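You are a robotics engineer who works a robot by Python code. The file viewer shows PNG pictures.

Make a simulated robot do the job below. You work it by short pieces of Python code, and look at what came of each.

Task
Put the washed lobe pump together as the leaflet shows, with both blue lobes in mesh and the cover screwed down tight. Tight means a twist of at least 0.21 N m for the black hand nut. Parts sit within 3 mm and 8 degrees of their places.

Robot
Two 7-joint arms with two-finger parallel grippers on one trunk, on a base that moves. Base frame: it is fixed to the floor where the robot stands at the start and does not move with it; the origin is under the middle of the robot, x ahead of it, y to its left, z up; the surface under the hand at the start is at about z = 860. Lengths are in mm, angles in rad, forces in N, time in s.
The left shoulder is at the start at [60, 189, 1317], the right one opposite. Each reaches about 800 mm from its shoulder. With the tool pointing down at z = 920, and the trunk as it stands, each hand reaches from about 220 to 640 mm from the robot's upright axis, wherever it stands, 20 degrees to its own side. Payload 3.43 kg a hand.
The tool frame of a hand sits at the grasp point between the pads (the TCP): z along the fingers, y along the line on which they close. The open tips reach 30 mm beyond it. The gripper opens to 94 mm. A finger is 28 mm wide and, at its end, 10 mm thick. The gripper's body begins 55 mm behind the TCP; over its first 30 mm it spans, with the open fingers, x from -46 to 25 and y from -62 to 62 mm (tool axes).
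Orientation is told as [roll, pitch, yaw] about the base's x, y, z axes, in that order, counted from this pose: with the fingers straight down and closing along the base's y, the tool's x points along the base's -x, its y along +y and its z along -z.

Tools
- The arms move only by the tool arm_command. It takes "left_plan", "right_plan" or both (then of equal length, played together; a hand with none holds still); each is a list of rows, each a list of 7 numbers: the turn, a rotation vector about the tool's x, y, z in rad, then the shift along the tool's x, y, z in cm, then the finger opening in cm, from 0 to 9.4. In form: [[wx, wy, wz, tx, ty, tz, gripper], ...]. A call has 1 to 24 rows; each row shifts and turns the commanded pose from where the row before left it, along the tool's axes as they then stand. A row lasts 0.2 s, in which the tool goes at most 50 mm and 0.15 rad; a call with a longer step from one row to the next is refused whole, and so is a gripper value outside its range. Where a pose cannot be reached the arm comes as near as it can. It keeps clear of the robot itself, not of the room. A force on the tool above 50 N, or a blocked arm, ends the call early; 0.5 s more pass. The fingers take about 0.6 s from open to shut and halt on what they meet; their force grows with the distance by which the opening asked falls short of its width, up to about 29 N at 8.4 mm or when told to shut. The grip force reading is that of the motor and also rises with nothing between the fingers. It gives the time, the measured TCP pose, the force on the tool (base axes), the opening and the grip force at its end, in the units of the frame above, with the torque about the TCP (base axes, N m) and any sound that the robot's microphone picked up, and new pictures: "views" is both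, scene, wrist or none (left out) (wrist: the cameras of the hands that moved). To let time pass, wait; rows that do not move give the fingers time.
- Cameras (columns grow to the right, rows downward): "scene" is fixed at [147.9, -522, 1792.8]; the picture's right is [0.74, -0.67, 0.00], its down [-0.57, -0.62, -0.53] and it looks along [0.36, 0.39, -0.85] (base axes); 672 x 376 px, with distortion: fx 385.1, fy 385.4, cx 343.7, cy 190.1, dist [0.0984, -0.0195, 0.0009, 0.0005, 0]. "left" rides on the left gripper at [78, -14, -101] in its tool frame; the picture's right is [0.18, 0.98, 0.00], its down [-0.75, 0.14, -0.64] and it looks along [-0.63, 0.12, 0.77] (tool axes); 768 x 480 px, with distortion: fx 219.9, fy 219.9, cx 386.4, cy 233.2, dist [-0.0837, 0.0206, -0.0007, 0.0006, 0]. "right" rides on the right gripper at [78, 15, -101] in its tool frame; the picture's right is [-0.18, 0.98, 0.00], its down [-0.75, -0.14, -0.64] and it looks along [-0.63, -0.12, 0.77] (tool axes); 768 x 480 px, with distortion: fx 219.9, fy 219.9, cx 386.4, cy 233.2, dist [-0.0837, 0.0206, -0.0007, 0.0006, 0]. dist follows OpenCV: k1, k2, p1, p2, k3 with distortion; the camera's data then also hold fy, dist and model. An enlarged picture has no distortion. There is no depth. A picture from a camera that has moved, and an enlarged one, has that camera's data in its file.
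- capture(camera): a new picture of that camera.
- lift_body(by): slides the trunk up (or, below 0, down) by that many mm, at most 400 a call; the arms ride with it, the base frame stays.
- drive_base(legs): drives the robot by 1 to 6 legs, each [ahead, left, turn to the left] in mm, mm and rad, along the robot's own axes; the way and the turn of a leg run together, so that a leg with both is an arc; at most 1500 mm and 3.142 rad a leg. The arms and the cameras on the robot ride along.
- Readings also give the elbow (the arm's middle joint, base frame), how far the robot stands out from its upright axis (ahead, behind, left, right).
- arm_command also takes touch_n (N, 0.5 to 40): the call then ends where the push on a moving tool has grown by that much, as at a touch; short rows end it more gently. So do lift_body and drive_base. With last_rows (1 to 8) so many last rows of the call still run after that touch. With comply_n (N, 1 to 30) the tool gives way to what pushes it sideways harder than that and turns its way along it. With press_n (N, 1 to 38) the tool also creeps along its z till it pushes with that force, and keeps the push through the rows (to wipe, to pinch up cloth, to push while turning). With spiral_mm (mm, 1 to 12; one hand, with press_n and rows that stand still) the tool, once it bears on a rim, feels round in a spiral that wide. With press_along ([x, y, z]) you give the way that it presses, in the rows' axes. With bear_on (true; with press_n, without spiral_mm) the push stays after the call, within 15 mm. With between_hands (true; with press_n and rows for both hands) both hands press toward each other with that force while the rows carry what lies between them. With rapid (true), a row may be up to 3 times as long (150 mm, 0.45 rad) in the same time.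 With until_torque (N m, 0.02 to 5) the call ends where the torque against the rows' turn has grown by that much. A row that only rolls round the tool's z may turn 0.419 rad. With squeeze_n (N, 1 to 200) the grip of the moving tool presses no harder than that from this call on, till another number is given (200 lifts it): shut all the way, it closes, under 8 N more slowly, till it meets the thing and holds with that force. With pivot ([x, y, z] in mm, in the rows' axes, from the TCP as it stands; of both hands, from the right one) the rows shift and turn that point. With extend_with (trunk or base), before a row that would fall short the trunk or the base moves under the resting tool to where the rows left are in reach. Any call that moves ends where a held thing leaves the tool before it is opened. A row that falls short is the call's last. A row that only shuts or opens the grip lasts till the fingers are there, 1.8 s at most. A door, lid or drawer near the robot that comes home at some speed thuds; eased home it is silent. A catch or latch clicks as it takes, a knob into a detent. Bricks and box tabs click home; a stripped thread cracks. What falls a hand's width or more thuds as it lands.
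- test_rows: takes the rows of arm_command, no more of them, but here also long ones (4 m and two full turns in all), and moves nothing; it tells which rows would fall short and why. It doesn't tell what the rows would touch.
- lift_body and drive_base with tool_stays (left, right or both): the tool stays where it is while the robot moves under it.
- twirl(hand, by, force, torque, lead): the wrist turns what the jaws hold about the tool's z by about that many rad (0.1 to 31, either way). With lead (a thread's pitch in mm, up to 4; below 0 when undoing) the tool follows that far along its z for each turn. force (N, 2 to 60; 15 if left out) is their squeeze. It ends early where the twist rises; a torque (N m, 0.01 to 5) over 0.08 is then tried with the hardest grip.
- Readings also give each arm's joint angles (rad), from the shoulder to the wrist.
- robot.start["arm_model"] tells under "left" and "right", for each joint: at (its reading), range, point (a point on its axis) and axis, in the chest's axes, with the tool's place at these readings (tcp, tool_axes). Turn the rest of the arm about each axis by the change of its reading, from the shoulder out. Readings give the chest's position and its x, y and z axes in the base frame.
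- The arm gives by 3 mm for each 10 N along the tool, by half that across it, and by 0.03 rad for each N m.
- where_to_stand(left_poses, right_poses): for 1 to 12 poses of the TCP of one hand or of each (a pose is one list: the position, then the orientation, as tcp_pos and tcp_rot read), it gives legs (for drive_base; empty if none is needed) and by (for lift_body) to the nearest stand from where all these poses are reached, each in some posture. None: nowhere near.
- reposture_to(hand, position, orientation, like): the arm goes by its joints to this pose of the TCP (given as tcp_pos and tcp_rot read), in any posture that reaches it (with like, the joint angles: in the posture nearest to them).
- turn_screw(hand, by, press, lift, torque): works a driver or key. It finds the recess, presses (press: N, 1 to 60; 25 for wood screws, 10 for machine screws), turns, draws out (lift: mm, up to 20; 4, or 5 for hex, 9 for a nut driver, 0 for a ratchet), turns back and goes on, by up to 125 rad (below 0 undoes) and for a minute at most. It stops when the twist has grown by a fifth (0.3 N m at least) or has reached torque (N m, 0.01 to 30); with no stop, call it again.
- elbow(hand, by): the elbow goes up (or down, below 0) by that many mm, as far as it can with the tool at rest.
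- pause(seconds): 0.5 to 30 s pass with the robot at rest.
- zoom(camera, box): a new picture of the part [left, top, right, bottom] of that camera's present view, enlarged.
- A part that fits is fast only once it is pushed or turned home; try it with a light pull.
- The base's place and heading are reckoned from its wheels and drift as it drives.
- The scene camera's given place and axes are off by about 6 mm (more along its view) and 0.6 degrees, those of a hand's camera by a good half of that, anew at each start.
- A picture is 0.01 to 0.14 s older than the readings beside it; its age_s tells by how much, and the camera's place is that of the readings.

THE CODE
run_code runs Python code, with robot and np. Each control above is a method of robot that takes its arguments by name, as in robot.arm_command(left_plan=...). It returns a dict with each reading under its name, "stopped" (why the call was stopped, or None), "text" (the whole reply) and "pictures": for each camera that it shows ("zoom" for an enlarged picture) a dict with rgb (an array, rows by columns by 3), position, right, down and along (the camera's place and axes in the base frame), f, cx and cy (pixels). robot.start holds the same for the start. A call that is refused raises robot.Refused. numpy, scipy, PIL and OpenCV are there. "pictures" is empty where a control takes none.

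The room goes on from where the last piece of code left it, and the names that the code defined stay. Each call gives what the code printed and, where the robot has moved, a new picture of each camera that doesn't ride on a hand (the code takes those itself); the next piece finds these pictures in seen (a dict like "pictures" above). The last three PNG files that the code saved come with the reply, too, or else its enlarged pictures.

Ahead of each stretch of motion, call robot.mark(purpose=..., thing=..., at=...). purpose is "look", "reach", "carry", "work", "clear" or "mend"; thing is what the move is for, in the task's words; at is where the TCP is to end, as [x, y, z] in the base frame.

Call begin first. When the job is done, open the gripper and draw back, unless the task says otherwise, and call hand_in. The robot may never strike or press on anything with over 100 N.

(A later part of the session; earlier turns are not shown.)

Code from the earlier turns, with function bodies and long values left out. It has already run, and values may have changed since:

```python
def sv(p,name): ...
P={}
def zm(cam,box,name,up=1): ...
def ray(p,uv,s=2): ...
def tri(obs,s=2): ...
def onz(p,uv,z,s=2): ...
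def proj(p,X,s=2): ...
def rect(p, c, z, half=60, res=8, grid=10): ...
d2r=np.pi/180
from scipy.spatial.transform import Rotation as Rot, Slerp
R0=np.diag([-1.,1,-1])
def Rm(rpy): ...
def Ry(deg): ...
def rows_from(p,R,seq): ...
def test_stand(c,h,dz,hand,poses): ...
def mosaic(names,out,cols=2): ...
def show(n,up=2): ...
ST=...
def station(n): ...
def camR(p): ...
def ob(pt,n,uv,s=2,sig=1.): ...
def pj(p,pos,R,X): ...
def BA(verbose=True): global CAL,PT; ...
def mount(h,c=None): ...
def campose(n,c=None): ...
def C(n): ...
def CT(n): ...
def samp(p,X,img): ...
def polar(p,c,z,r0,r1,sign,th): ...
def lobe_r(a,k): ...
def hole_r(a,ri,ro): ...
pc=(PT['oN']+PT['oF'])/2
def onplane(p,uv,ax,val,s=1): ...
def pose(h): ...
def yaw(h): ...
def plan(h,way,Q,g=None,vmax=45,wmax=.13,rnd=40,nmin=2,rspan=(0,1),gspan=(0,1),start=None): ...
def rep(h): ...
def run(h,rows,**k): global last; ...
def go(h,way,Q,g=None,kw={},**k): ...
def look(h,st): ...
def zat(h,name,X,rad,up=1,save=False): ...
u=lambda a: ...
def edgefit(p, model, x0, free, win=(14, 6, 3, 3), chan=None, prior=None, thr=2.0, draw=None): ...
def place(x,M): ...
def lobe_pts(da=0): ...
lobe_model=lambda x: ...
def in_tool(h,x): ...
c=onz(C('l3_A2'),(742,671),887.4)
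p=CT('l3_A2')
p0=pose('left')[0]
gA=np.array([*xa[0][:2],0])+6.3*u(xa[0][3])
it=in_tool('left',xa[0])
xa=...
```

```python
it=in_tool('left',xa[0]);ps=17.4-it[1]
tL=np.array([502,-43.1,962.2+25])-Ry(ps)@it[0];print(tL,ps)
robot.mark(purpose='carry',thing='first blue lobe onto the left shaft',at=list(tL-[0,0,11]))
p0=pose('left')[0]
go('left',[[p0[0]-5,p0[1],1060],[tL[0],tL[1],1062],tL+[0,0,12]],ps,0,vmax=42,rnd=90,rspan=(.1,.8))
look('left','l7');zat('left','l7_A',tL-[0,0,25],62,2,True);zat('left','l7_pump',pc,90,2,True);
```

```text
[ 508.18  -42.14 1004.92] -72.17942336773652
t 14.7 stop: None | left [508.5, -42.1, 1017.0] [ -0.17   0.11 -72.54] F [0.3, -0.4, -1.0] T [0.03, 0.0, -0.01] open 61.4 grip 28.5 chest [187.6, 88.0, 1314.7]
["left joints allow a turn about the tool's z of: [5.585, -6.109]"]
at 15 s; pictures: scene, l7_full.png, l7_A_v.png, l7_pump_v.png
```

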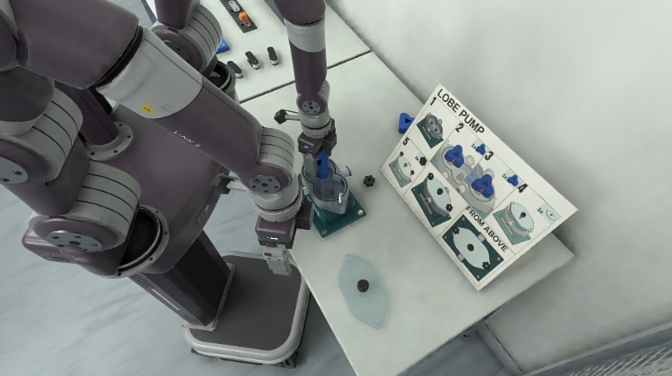

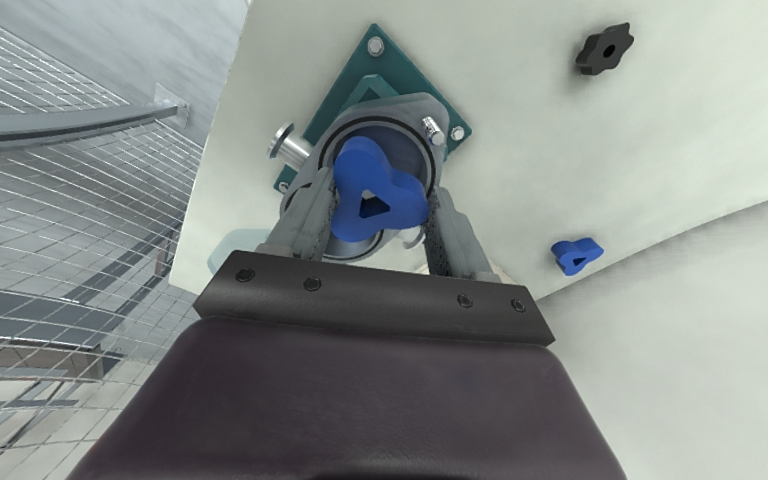

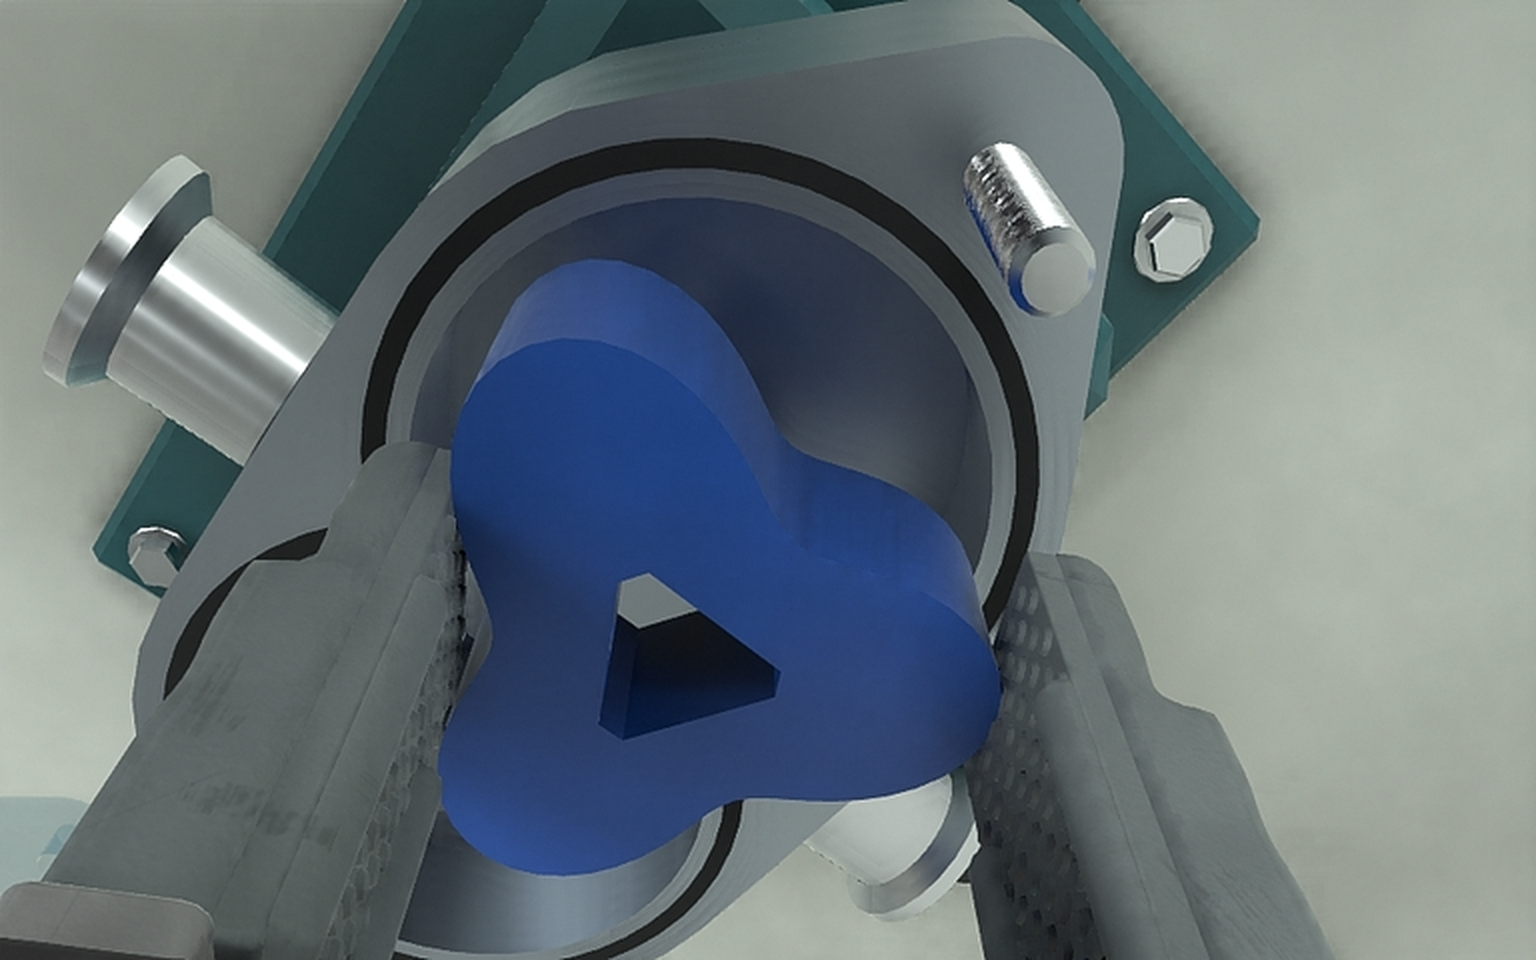

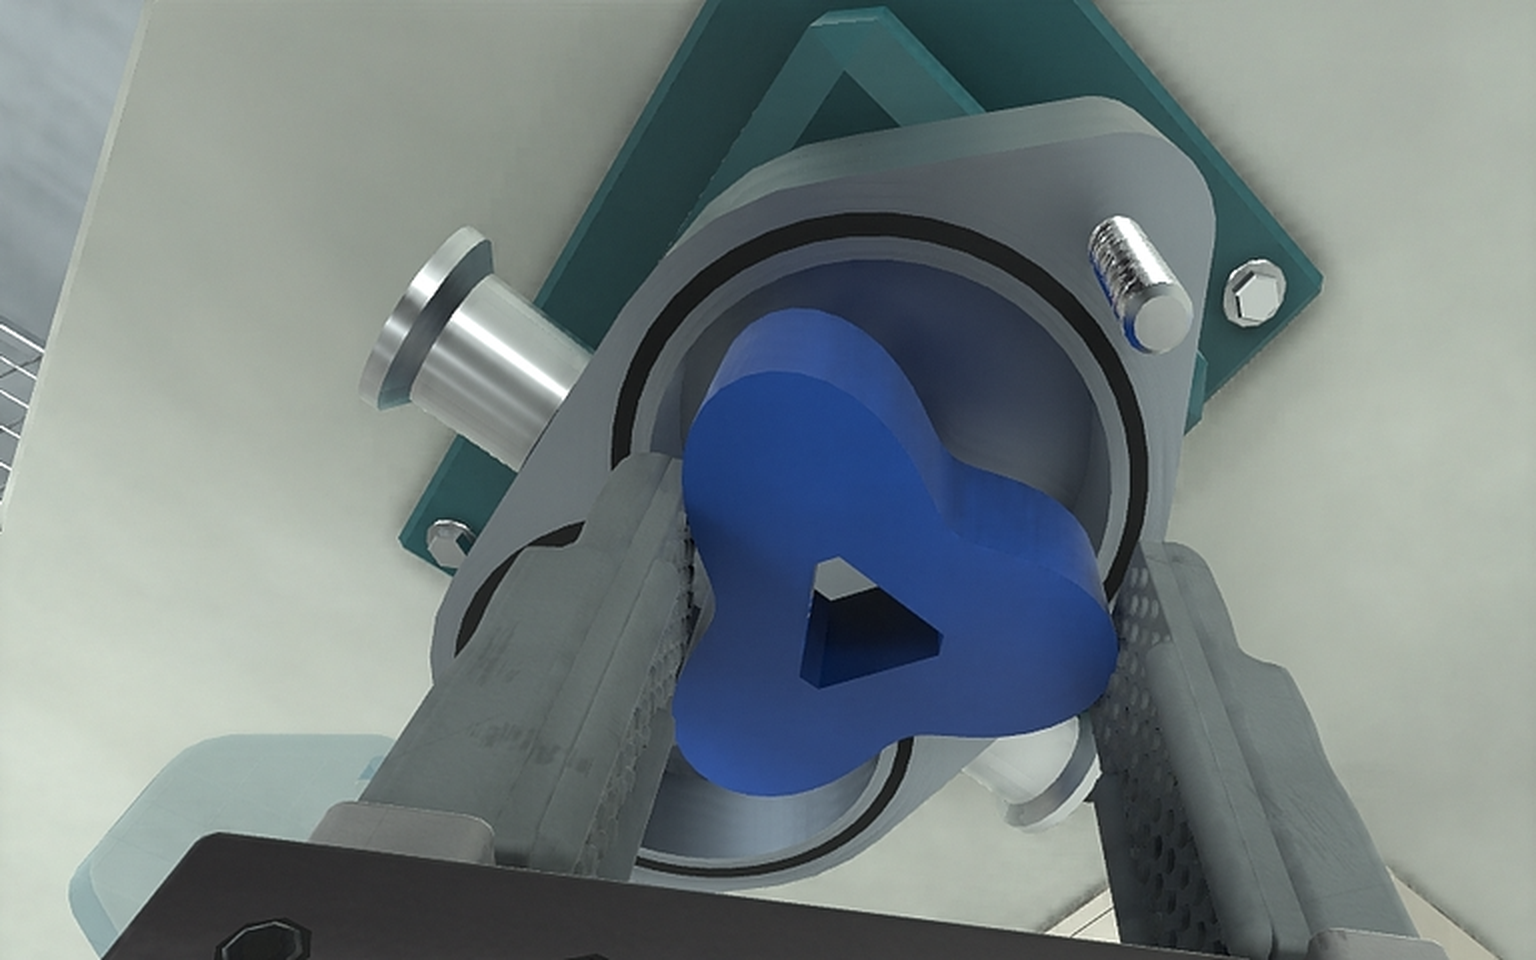

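```python
def ring_pts(h,ri,ro,da=0):
    out=[]
    for sg in(1,-1):
        for r in(ri,ro):
            a=np.arange(-128,129,3)*d2r+da
            out.append(np.c_[r*np.sin(a),sg*(h+r*np.cos(a)),0*a])
    return np.vstack(out)
ring_model=lambda x:(place(x,ring_pts(*x[6:9])),place(x,ring_pts(*x[6:9],.002)))
xr=edgefit(C('l1_pump'),ring_model,[*pc,-12.75,0,0,29.9,41.5,44.5],[0,1,3,6,7,8],win=(3,2,2));print(xr)
RING=xr[0].copy()
for n in ['l7_A','l7_pump']:
    a=edgefit(C(n),ring_model,RING,[0,1,2,3],win=(6,3,2,2),thr=6,draw='fit.png');print(a)
    print(edgefit(C(n),ring_model,a[0],[0,1,2,3,4,5],win=(2,2),thr=6))
t,R=pose('left')
xl=edgefit(C('l7_A'),lobe_model,[*(t+R@it[0]),yaw('left')+it[1],0,0],[0,1,2,3,4,5]);print(xl,in_tool('left',xl[0]))
cL=place(a[0],np.array([[0,RING[6],0]]))[0];print('cavity',cL,'lobe bottom',place(xl[0],np.array([[0,0,-25.]]))[0])
def shaft_pts(ri,ro,da=0):
    b=np.arange(0,360,4)*d2r+da;h=hole_r(b,ri,ro);return np.c_[h*np.cos(b),h*np.sin(b),0*b]
shaft_model=lambda x:(place(x,shaft_pts(*x[6:8])),place(x,shaft_pts(*x[6:8],.002)))
for k in('shaftL','shaftR'): print(edgefit(C('l1_pump'),shaft_model,[*PT[k],17.5,0,0,5.2,8.2],[0,1,3,6,7],win=(2,1.5,1.5),thr=1))
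```

```text
(array([495.2 , -72.35, 962.23, -12.61,   0.  ,   0.  ,  29.96,  41.44,  44.46]), 320, 0.01)
(array([495.07, -72.61, 961.56, -12.69,   0.  ,   0.  ,  29.96,  41.44,  44.46]), 197, 0.03)
(array([495.06, -72.62, 961.53, -12.68,   0.01,  -0.1 ,  29.96,  41.44,  44.46]), 197, 0.03)
(array([495.05, -72.59, 961.55, -12.68,   0.  ,   0.  ,  29.96,  41.44,  44.46]), 230, 0.01)
(array([495.04, -72.59, 961.54, -12.68,   0.02,  -0.12,  29.96,  41.44,  44.46]), 231, 0.01)
(array([500.7 , -45.17, 997.95,  16.93,   0.02,   0.21]), 260, 0.22) (array([-0.63, -8.3 , 19.07]), np.float64(89.4700408654063))
cavity [501.62 -43.36 961.55] lobe bottom [500.61 -45.16 972.95]
(array([501.74, -43.09, 960.84,  17.3 ,   0.  ,   0.  ,   5.07,   8.09]), 90, 0.01)
(array([ 488.68, -101.63,  960.53,   17.35,    0.  ,    0.  ,    5.06,    8.1 ]), 90, 0.01)
at 15 s; pictures: fit.png
```

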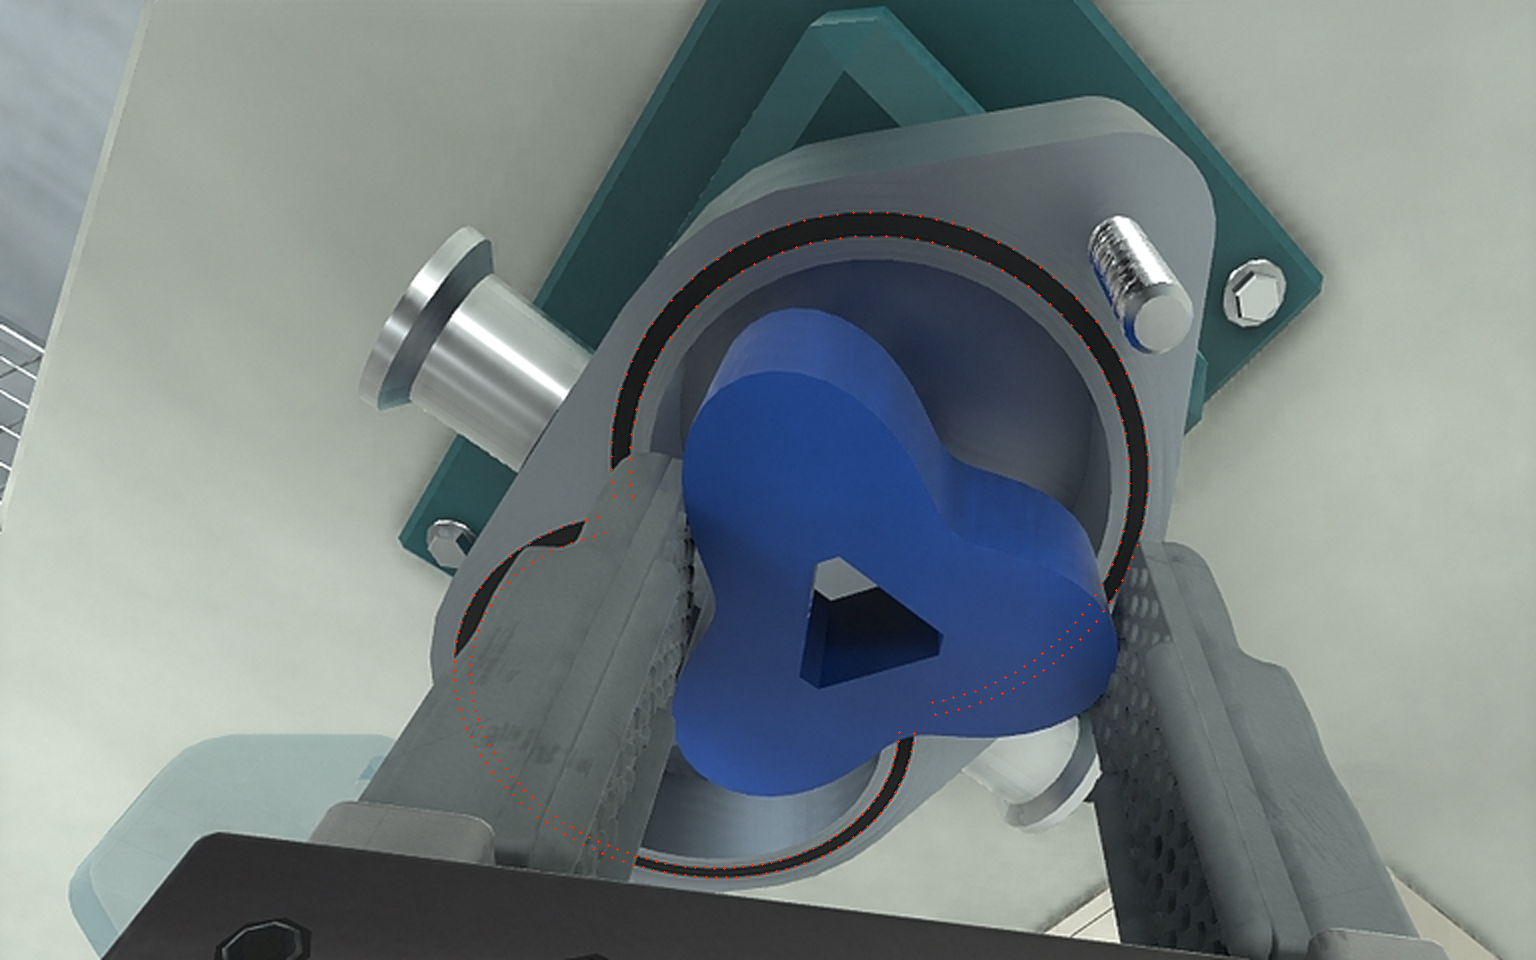

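```python
def CD(n):
    # camera in a 'level tool' frame: origin TCP, z up
    p=CT(n)
    for k in('position','right','down','along'): p[k]=R0@p[k]
    return p
for n in['l5_A','l6_A','l7_A','l7_pump']:
    print(n,edgefit(CD(n),lobe_model,[-1,-6.2,-18,89.5,0,0],[0,1,2,3,4,5]))
    t,R=ST[station(n)];print('   ',R.T@(P[n]['position']-t),Rot.from_matrix(R.T@camR(P[n])).as_rotvec()/d2r)
for n in['l7_pump','l7_A']:
    print(edgefit(C(n),lobe_model,xl[0],[0,1,2,3,4,5],draw='fit.png'))
```

```text
l5_A (array([  1.04,  -5.68, -17.49,  89.51,   0.16,  -0.03]), 269, 0.01)
    [ 78.8 -14.1 -99.5] [-33.28 -27.51  76.05]
l6_A (array([  1.07,  -6.35, -17.48,  89.45,  -0.1 ,  -0.1 ]), 266, 0.02)
    [  78.78  -13.15 -100.06] [-33.13 -27.65  75.88]
l7_A (array([  1.03,  -6.41, -17.5 ,  89.34,  -0.15,  -0.11]), 260, 0.03)
    [ 77.14 -15.61 -98.7 ] [-33.29 -27.54  75.94]
l7_pump (array([  1.01,  -6.41, -17.51,  89.36,  -0.12,  -0.09]), 262, 0.05)
    [ 77.14 -15.61 -98.7 ] [-33.29 -27.54  75.94]
(array([500.69, -45.16, 997.94,  16.94,   0.04,   0.2 ]), 262, 0.05)
(array([500.7 , -45.17, 997.95,  16.94,   0.02,   0.2 ]), 260, 0.21)
at 15 s; pictures: fit.png
```

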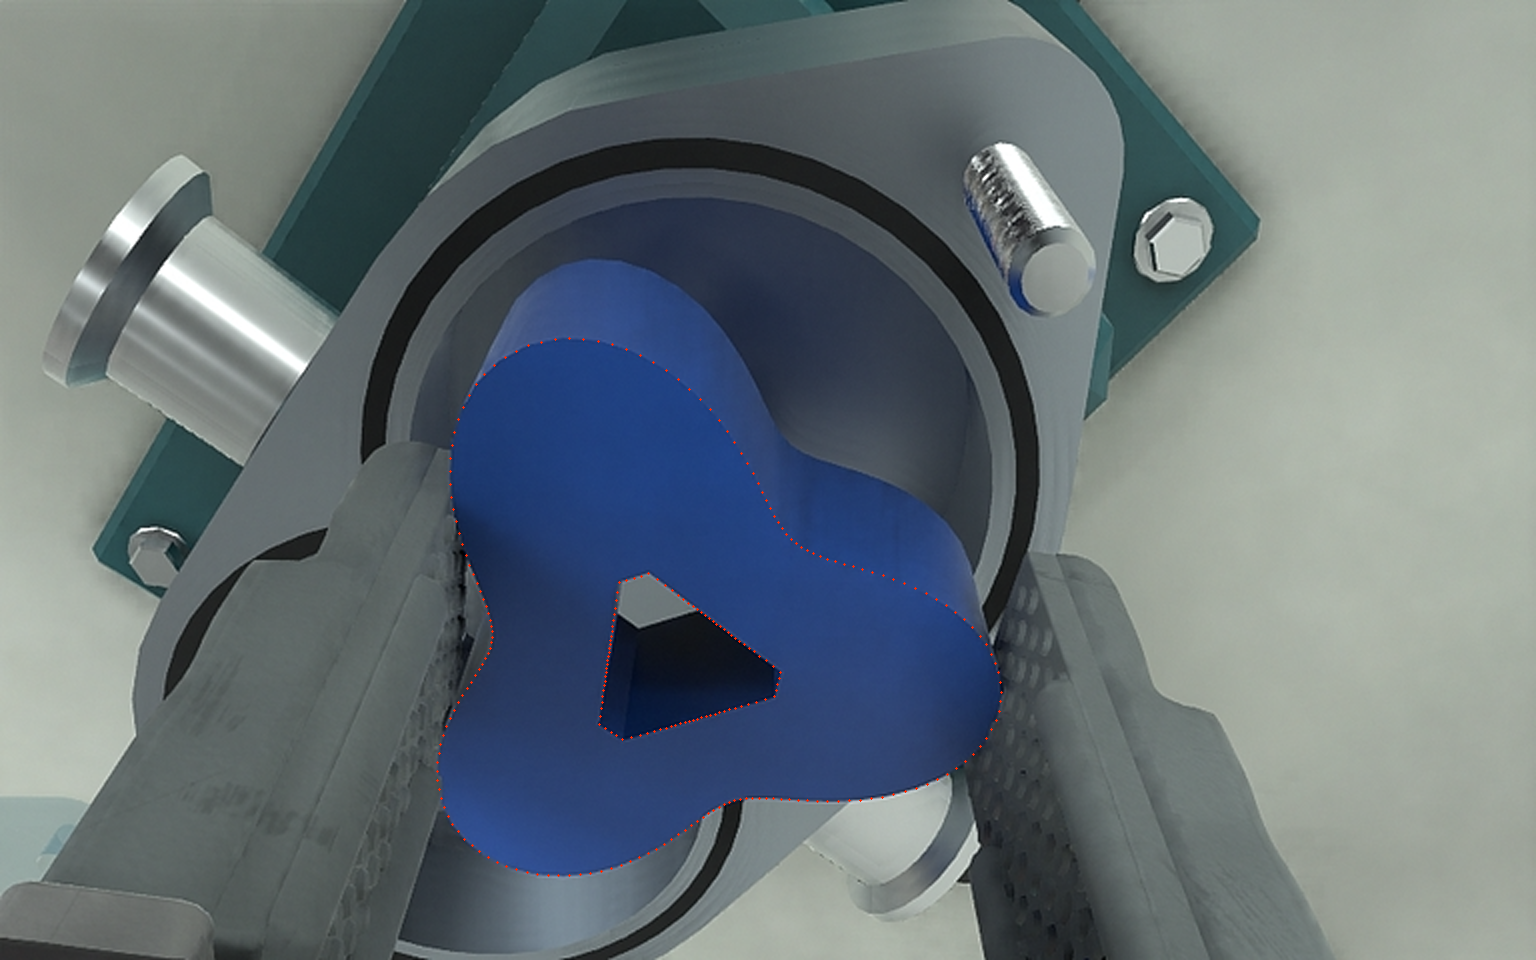

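```python
ms=[(ST[s][1].T@(P[n]['position']-ST[s][0]),ST[s][1].T@camR(P[n])) for s,n in [('l0','l_pump'),('l1','l1_pump')]+[(f'l{i}',f'l{i}_full') for i in range(2,8)]]
print(np.array([m[0] for m in ms]))
def rel(h,d,dyaw=0,g=None,kw={},about=None,tilt=(0,0),**k):
    p,R=pose(h);Q=Rot.from_rotvec(np.array([tilt[0],tilt[1],dyaw])*d2r).as_matrix()
    d=np.atleast_2d(np.array(d,float))
    ex=np.zeros(3) if about is None else (np.array(about)-Q@np.array(about))
    return go(h,[p+x+ex for x in d],Q@R,g,kw=kw,**k)
def lobe_err(st,sg,x0,draw=None):
    look('left',st);zat('left',st+'_pump',pc+[0,sg*10,5],80)
    n=st+'_pump';a=edgefit(C(n),ring_model,RING,[0,1,2,3],win=(6,3,2,2),thr=6,draw=draw)
    xt=edgefit(CD(n),lobe_model,x0,[0,1,2,3,4,5])
    pos,Rc=campose(n);mp,mR=mount('l');R=Rc@mR.T@R0;t=pos-Rc@mR.T@mp
    bot=t+R@place(xt[0],np.array([[0,0,-25.]]))[0];top=t+R@xt[0][:3];tip=t+R@place(xt[0],np.array([[30,0,0.]]))[0]-top
    c=place(a[0],np.array([[0,sg*RING[6],0]]))[0];da=(a[0][3]+30-np.arctan2(tip[1],tip[0])/d2r+60)%120-60
    print('ring',a[0][:4],a[1:],'in hand',xt,'\n err',c-bot,'dyaw',round(da,2),'lean',(top-bot)[:2]/25/d2r,'tcp',t)
    return c-bot,da,xt[0]
rel('left',[[1.0,1.8,-9.2]],.4,vmax=6)
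e,da,xt=lobe_err('l8',1,[1,-6.4,-17.5,89.4,0,0],'fit.png')
```

```text
[[  77.01  -13.22  -99.92]
 [  76.92  -13.31 -100.17]
 [  77.33  -13.68 -101.65]
 [  77.35  -14.15 -101.68]
 [  78.47  -15.14  -99.66]
 [  78.8   -14.1   -99.5 ]
 [  78.78  -13.15 -100.06]
 [  77.14  -15.61  -98.7 ]]
t 15.5 stop: None | left [508.5, -40.3, 1005.9] [  0.17  -0.23 -71.96] F [-0.8, 0.3, -0.1] T [0.04, 0.01, 0.0] open 61.2 grip 28.8 chest [187.7, 88.0, 1314.7]
["left joints allow a turn about the tool's z of: [5.585, -6.109]"]
ring [494.68 -71.07 963.22 -12.57] (215, 0.01) in hand (array([  1.02,  -6.39, -17.47,  89.28,  -0.22,  -0.07]), 263, 0.22) 
 err [-0.19 -0.11 -1.71] dyaw -0.07 lean [0.05 0.29] tcp [ 507.13  -38.58 1007.4 ]
at 16 s; pictures: scene, l8_full.png, fit.png
```

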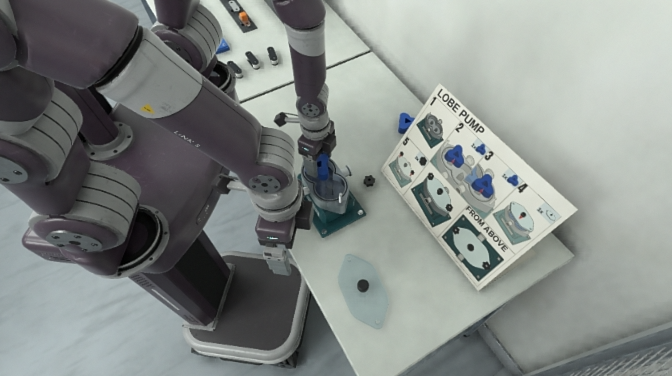

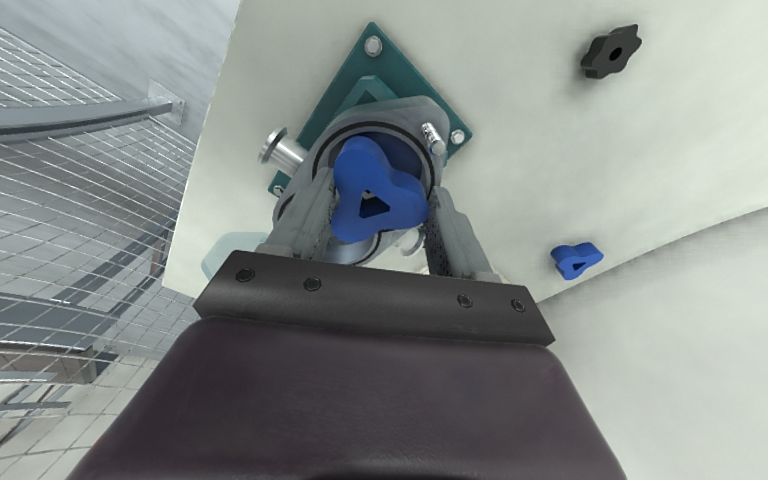

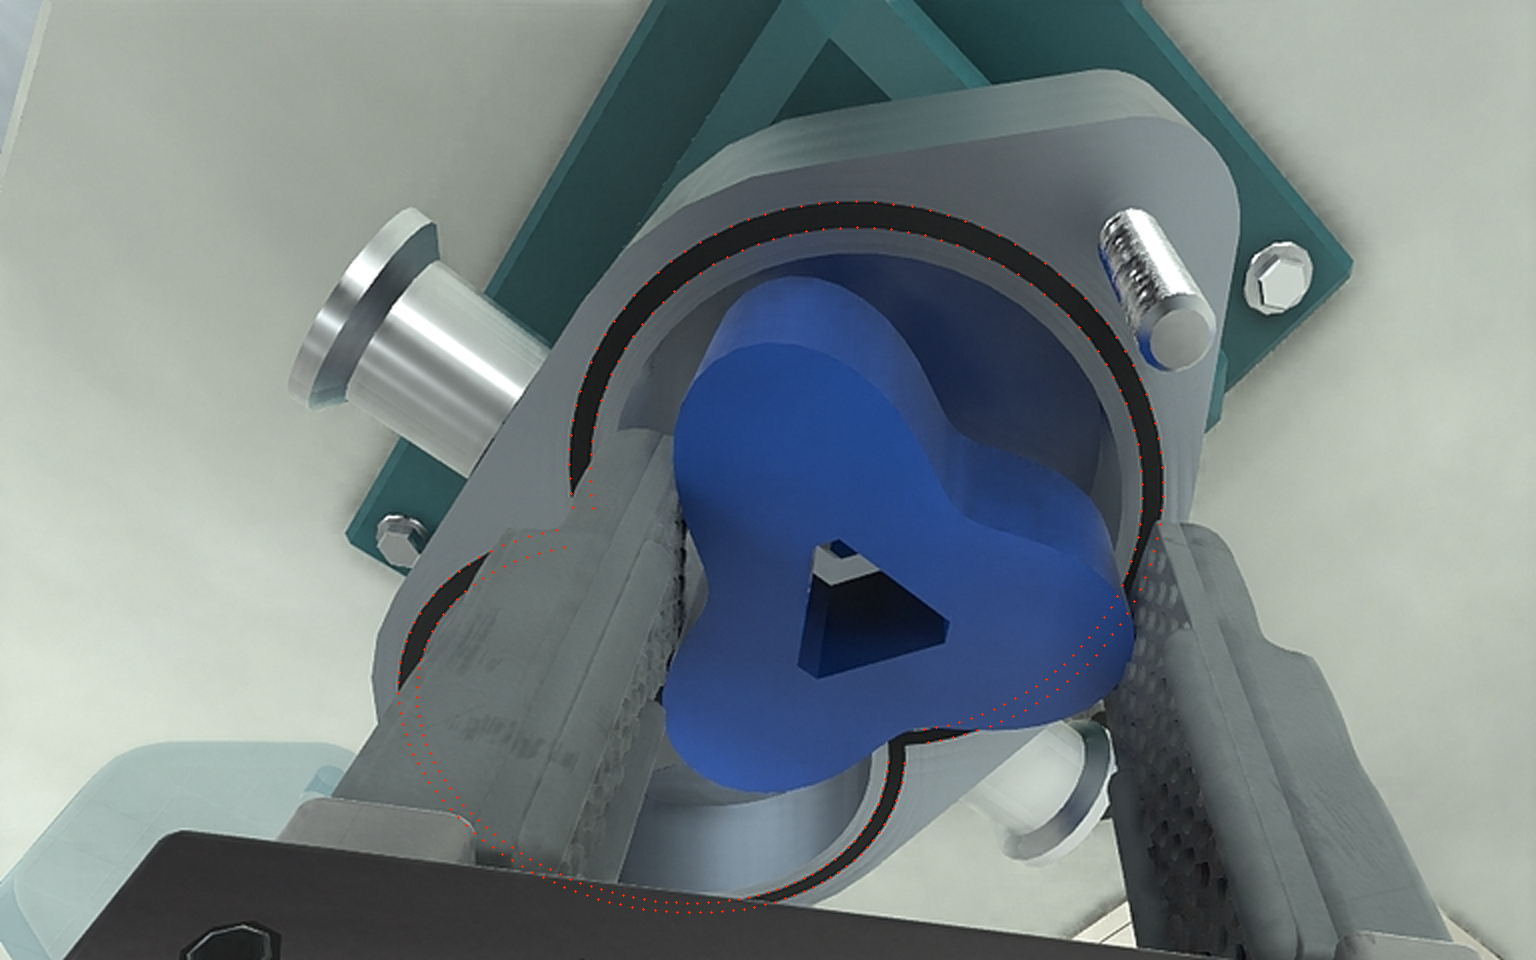

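```python
rel('left',[[-.2,-.1,-13.7]],0,vmax=8,kw=dict(touch_n=5))
e,da,xt=lobe_err('l9',1,xt,'fit.png')
```

```text
t 16.5 stop: None | left [507.6, -38.4, 993.3] [  0.17  -0.23 -71.96] F [0.8, 0.1, -0.9] T [0.02, -0.01, 0.01] open 61.2 grip 28.9 chest [187.7, 87.9, 1314.7]
["left joints allow a turn about the tool's z of: [5.585, -6.109]"]
ring [495.57 -71.24 962.71 -12.63] (202, 0.03) in hand (array([  0.99,  -6.39, -17.42,  89.32,  -0.14,  -0.07]), 266, 0.02) 
 err [ 0.23 -0.34 11.8 ] dyaw -0.05 lean [-0.15  0.4 ] tcp [507.5  -38.48 993.34]
at 16 s; pictures: scene, l9_full.png, fit.png
```

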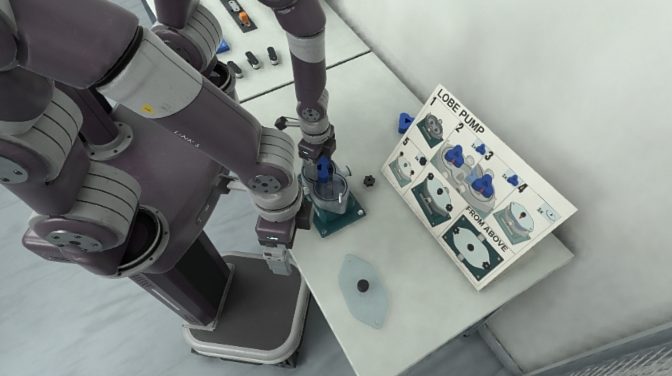

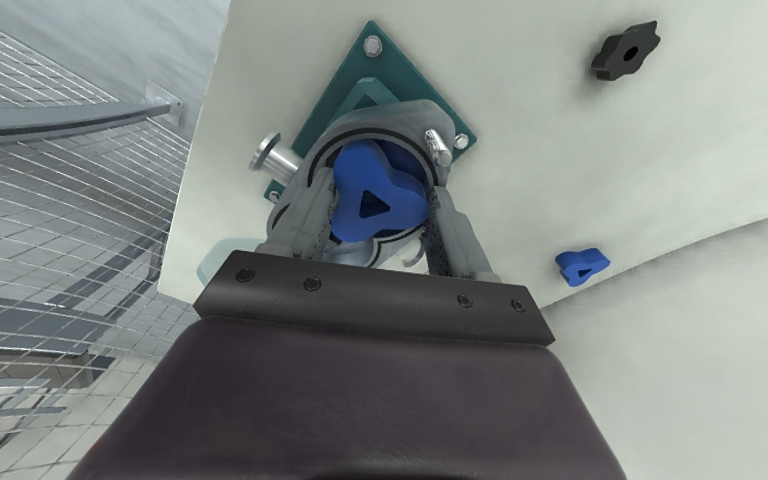

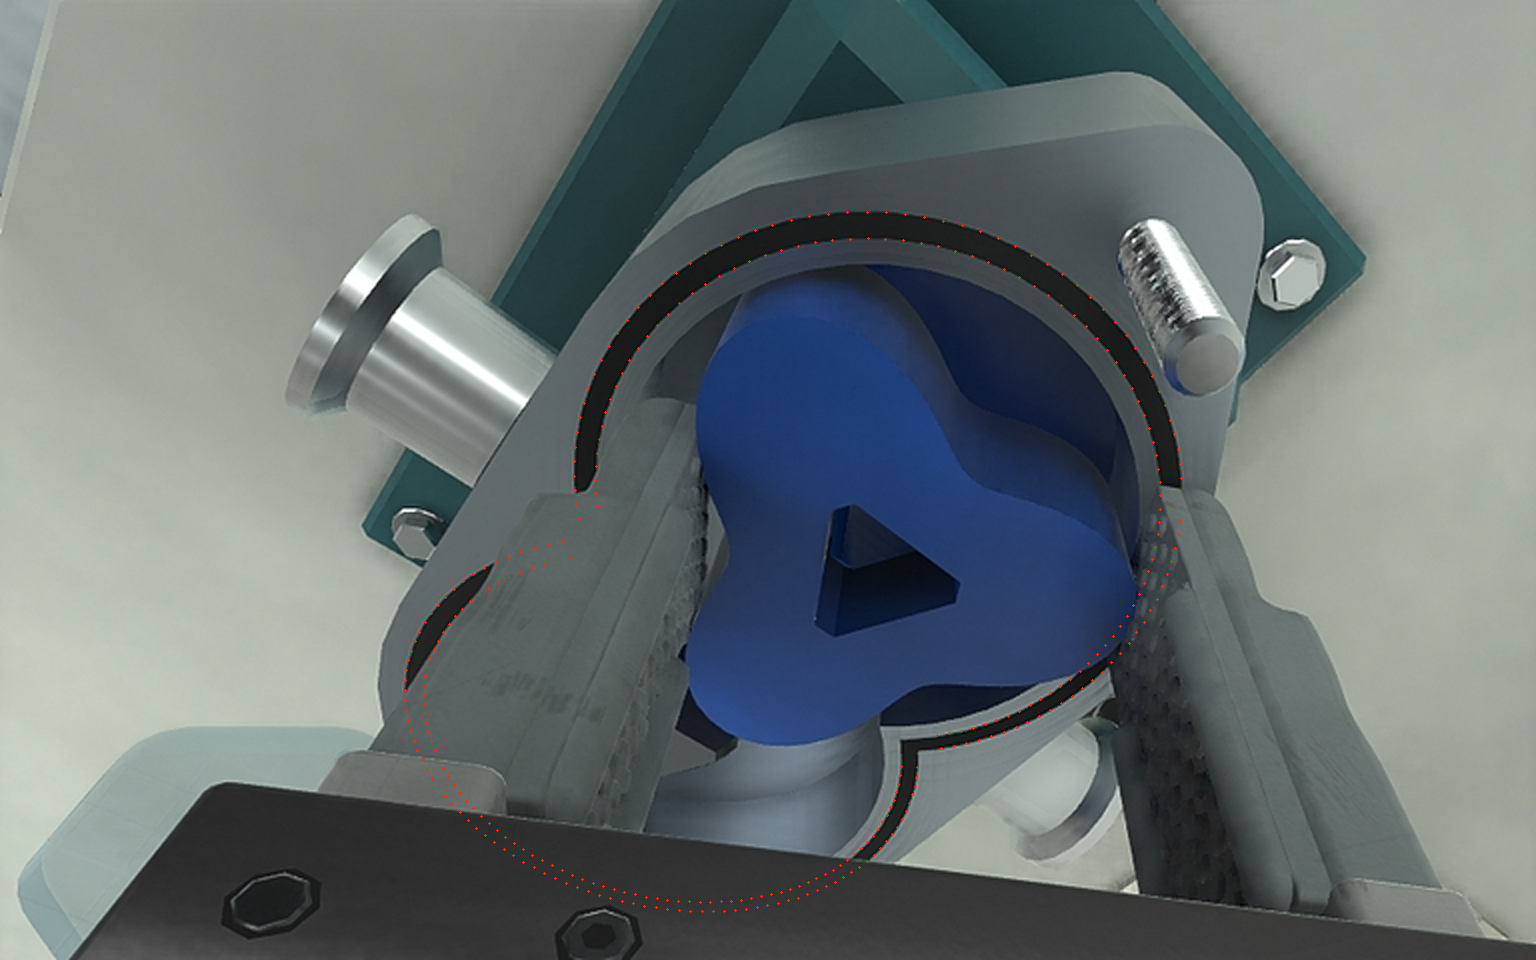

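```python
robot.mark(purpose='clear',thing='first blue lobe',at=list(pose('left')[0]))
run('left',[[0,0,0,0,0,0,7.6]])
look('left','l10');zat('left','l10_pump',pc+[0,10,5],80,2,True)
a=edgefit(C('l10_pump'),ring_model,RING,[0,1,2,3],win=(8,3,2,2),thr=6);cL=place(a[0],np.array([[0,RING[6],0]]))[0]
b=edgefit(C('l10_pump'),lobe_model,[*cL,17.4,0,0],[0,1,2,3,4,5]);print(a,b,b[0][:3]-cL)
zat('left','l10_B',PT['lobeB'],50);print(edgefit(C('l10_B'),lobe_model,[*PT['lobeB'],68.2,0,0],[0,1,3]))
```

```text
t 17.1 stop: None | left [507.5, -38.4, 993.6] [  0.17  -0.17 -71.96] F [-1.3, -0.5, 0.2] T [-0.01, 0.01, 0.0] open 76.0 grip 0.1 chest [187.6, 88.0, 1314.7]
["left joints allow a turn about the tool's z of: [5.585, -6.109]"]
(array([495.53, -71.35, 962.55, -12.57,   0.  ,   0.  ,  29.96,  41.44,  44.46]), 188, 0.02) (array([502.39, -41.88, 961.93,  17.18,  -0.05,   0.06]), 263, 0.02) [ 0.33  0.24 -0.62]
(array([863.68, -46.79, 887.01,  68.34,   0.  ,   0.  ]), 269, 0.26)
at 17 s; pictures: scene, l10_full.png, l10_pump_v.png
```

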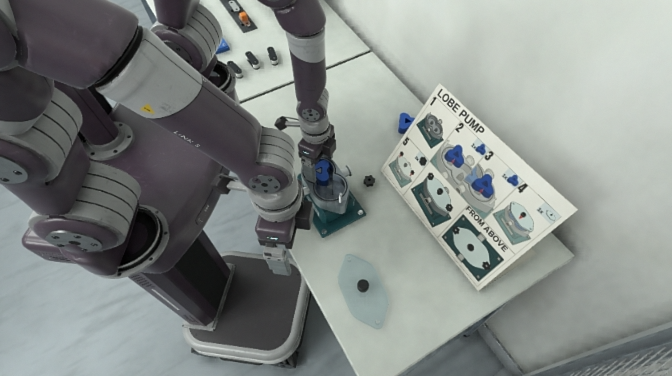

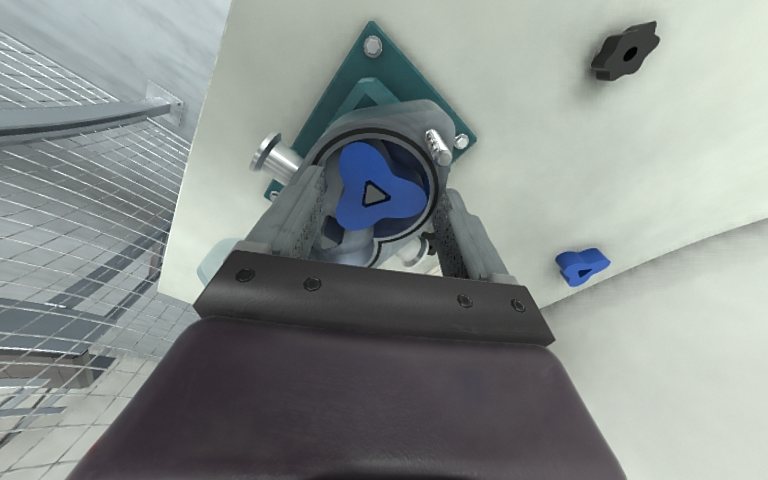

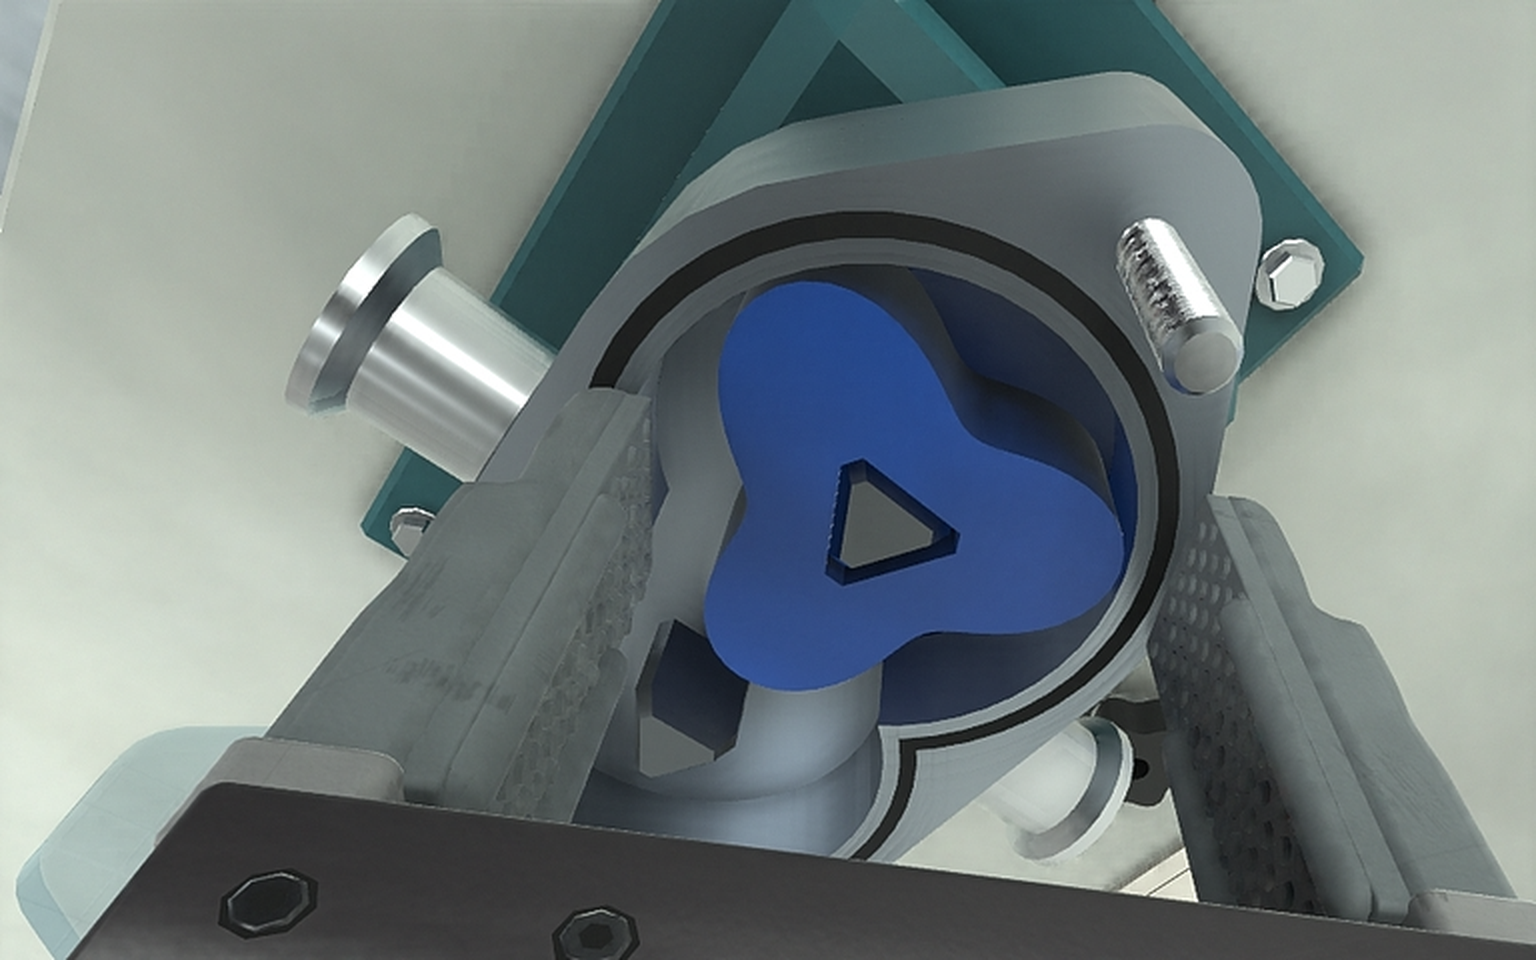

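```python
sa=C('s_all')
bl=onz(sa,(664,296),862);br=onz(sa,(886,567),862);e_=(bl-br)/np.linalg.norm(bl-br)
tl=onz(sa,(797,97),1118);print(bl,br,tl,onz(sa,(1099,382),1118),(tl-bl)@e_)
gB=np.array([863,-47,0])+6.3*u(68.3);print('clear of leaflet edge',(gB-bl)[:2]@e_[:2])
if (gB-bl)[:2]@e_[:2]>95:
    robot.mark(purpose='reach',thing='second blue lobe',at=list(gB+[0,0,906]))
    p0=pose('left')[0]
    go('left',[p0+[0,0,50],gB+[-25,12,1010],gB+[0,0,936]],-21.7,80,rnd=70,rspan=(.2,.8),gspan=(.2,.25))
    look('left','l11');zat('left','l11_B',PT['lobeB'],50,2,True)
    xb=edgefit(CD('l11_B'),lobe_model,[0,-6.3,-49,90,0,0],[0,1,2,3],win=(25,12,6,3,3));print(xb)
```

```text
[ 675.51 -112.8   862.  ] [ 590.76 -523.48  862.  ] [ 829.52 -139.5  1118.  ] [ 739.98 -551.91 1118.  ] 4.986054993229553
clear of leaflet edge 108.54319945067087
t 21.3 stop: None | left [864.4, -42.9, 933.2] [ -0.11   0.11 -21.89] F [-0.5, -0.5, 0.1] T [0.01, 0.0, 0.0] open 80.5 grip 0.0 chest [188.7, 87.2, 1317.7]
["left joints allow a turn about the tool's z of: [2.967, -2.967]"]
(array([  0.23,  -6.09, -46.74,  90.  ,   0.  ,   0.  ]), 269, 0.0)
at 21 s; pictures: scene, l11_full.png, l11_B_v.png
```

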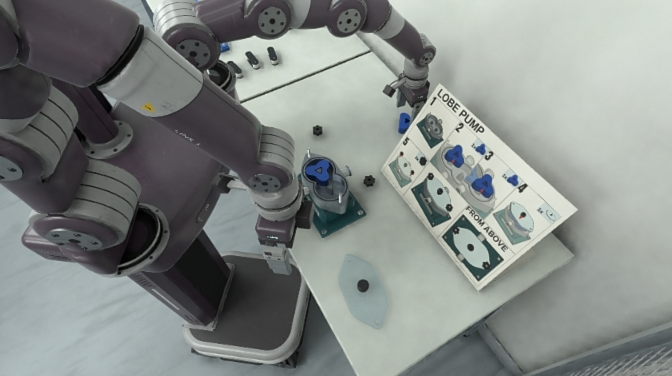

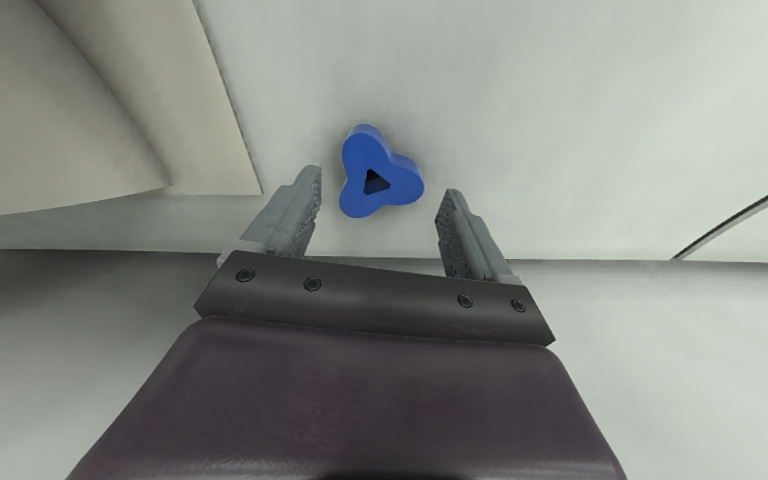

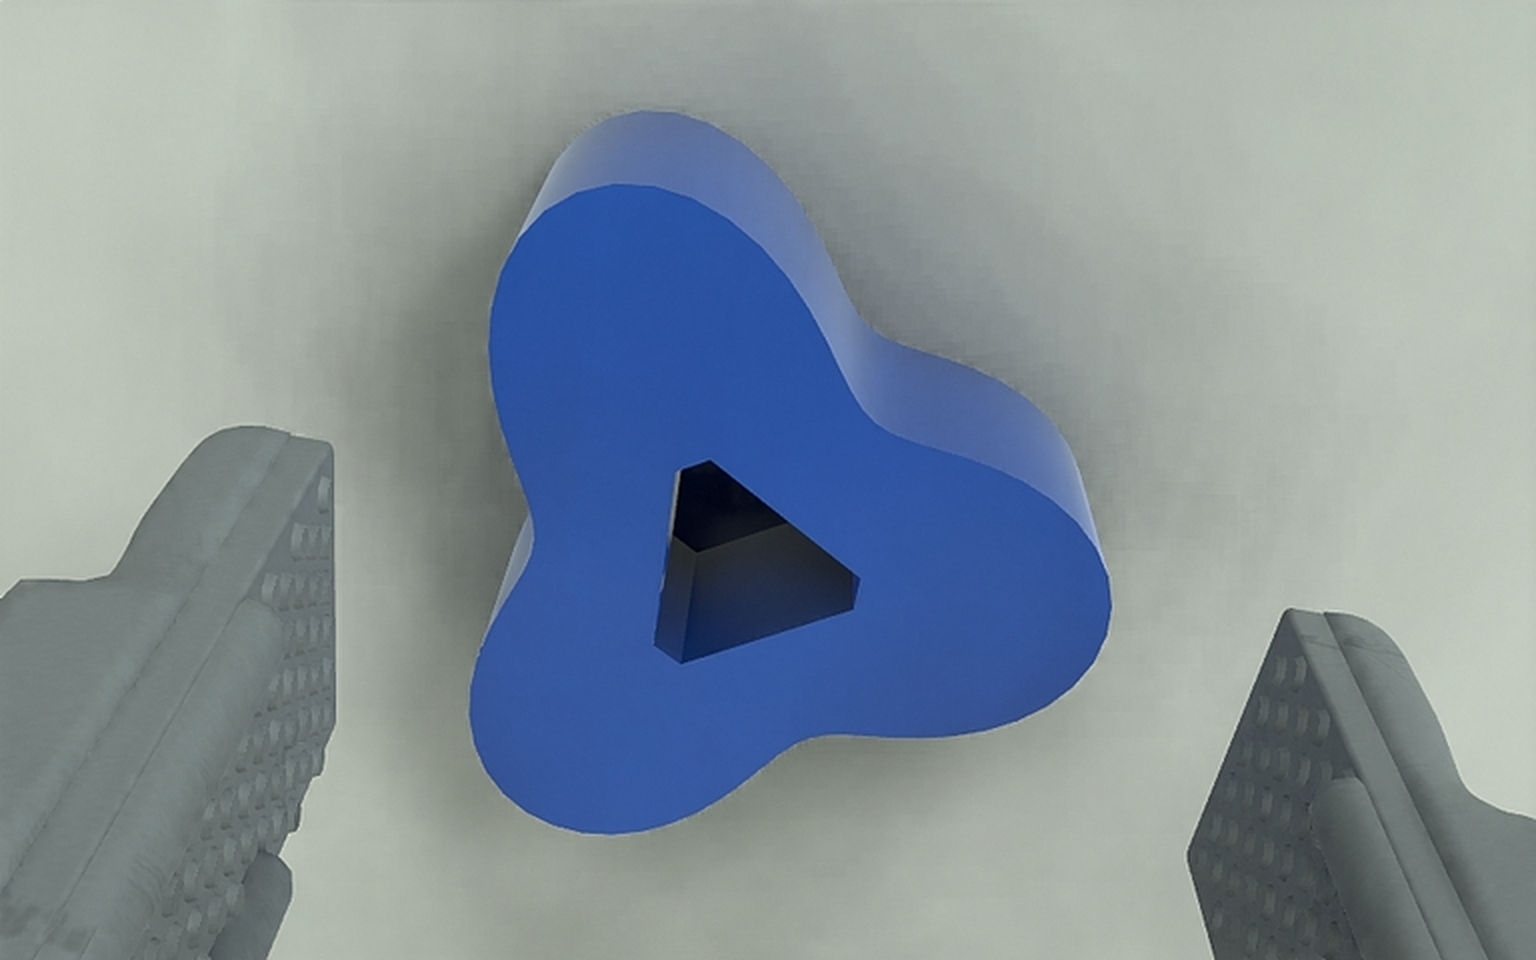

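```python
def W(h,v): return pose(h)[1]@R0@np.array(v,float)
rel('left',[W('left',xb[0][:3]-[.5,-6.35,-18.3])],0,vmax=20,kw=dict(touch_n=6))
look('left','l12');zat('left','l12_B',PT['lobeB'],50)
xb=edgefit(CD('l12_B'),lobe_model,[.5,-6.3,-18.3,90,0,0],[0,1,2,3]);print(xb)
if xb[1]>200 and xb[2]<.3 and abs(xb[0][0]-.5)<1.2 and abs(xb[0][1]+6.3)<2:
    run('left',[[0,0,0,0,0,0,0]])
    look('left','l13');zat('left','l13_B',PT['lobeB'],50)
    xb=edgefit(CD('l13_B'),lobe_model,xb[0],[0,1,2,3,4,5]);print(xb)
```

```text
t 22.9 stop: None | left [864.5, -40.8, 905.1] [ -0.11   0.06 -21.94] F [-0.1, 0.2, -0.5] T [-0.03, -0.01, -0.01] open 80.5 grip 0.0 chest [188.7, 87.1, 1317.7]
["left joints allow a turn about the tool's z of: [2.967, -2.967]"]
(array([  0.87,  -6.74, -19.21,  90.02,   0.  ,   0.  ]), 263, 0.02)
t 23.9 stop: None | left [865.1, -42.4, 905.8] [ -0.11   0.4  -21.83] F [0.5, -0.2, -0.6] T [0.01, 0.0, 0.0] open 61.3 grip 28.8 chest [188.8, 87.2, 1317.7]
["left joints allow a turn about the tool's z of: [2.967, -2.967]"]
(array([  1.08,  -6.41, -19.11,  89.3 ,   0.04,  -0.26]), 264, 0.02)
at 24 s; pictures: scene, l12_full.png, l13_full.png
```

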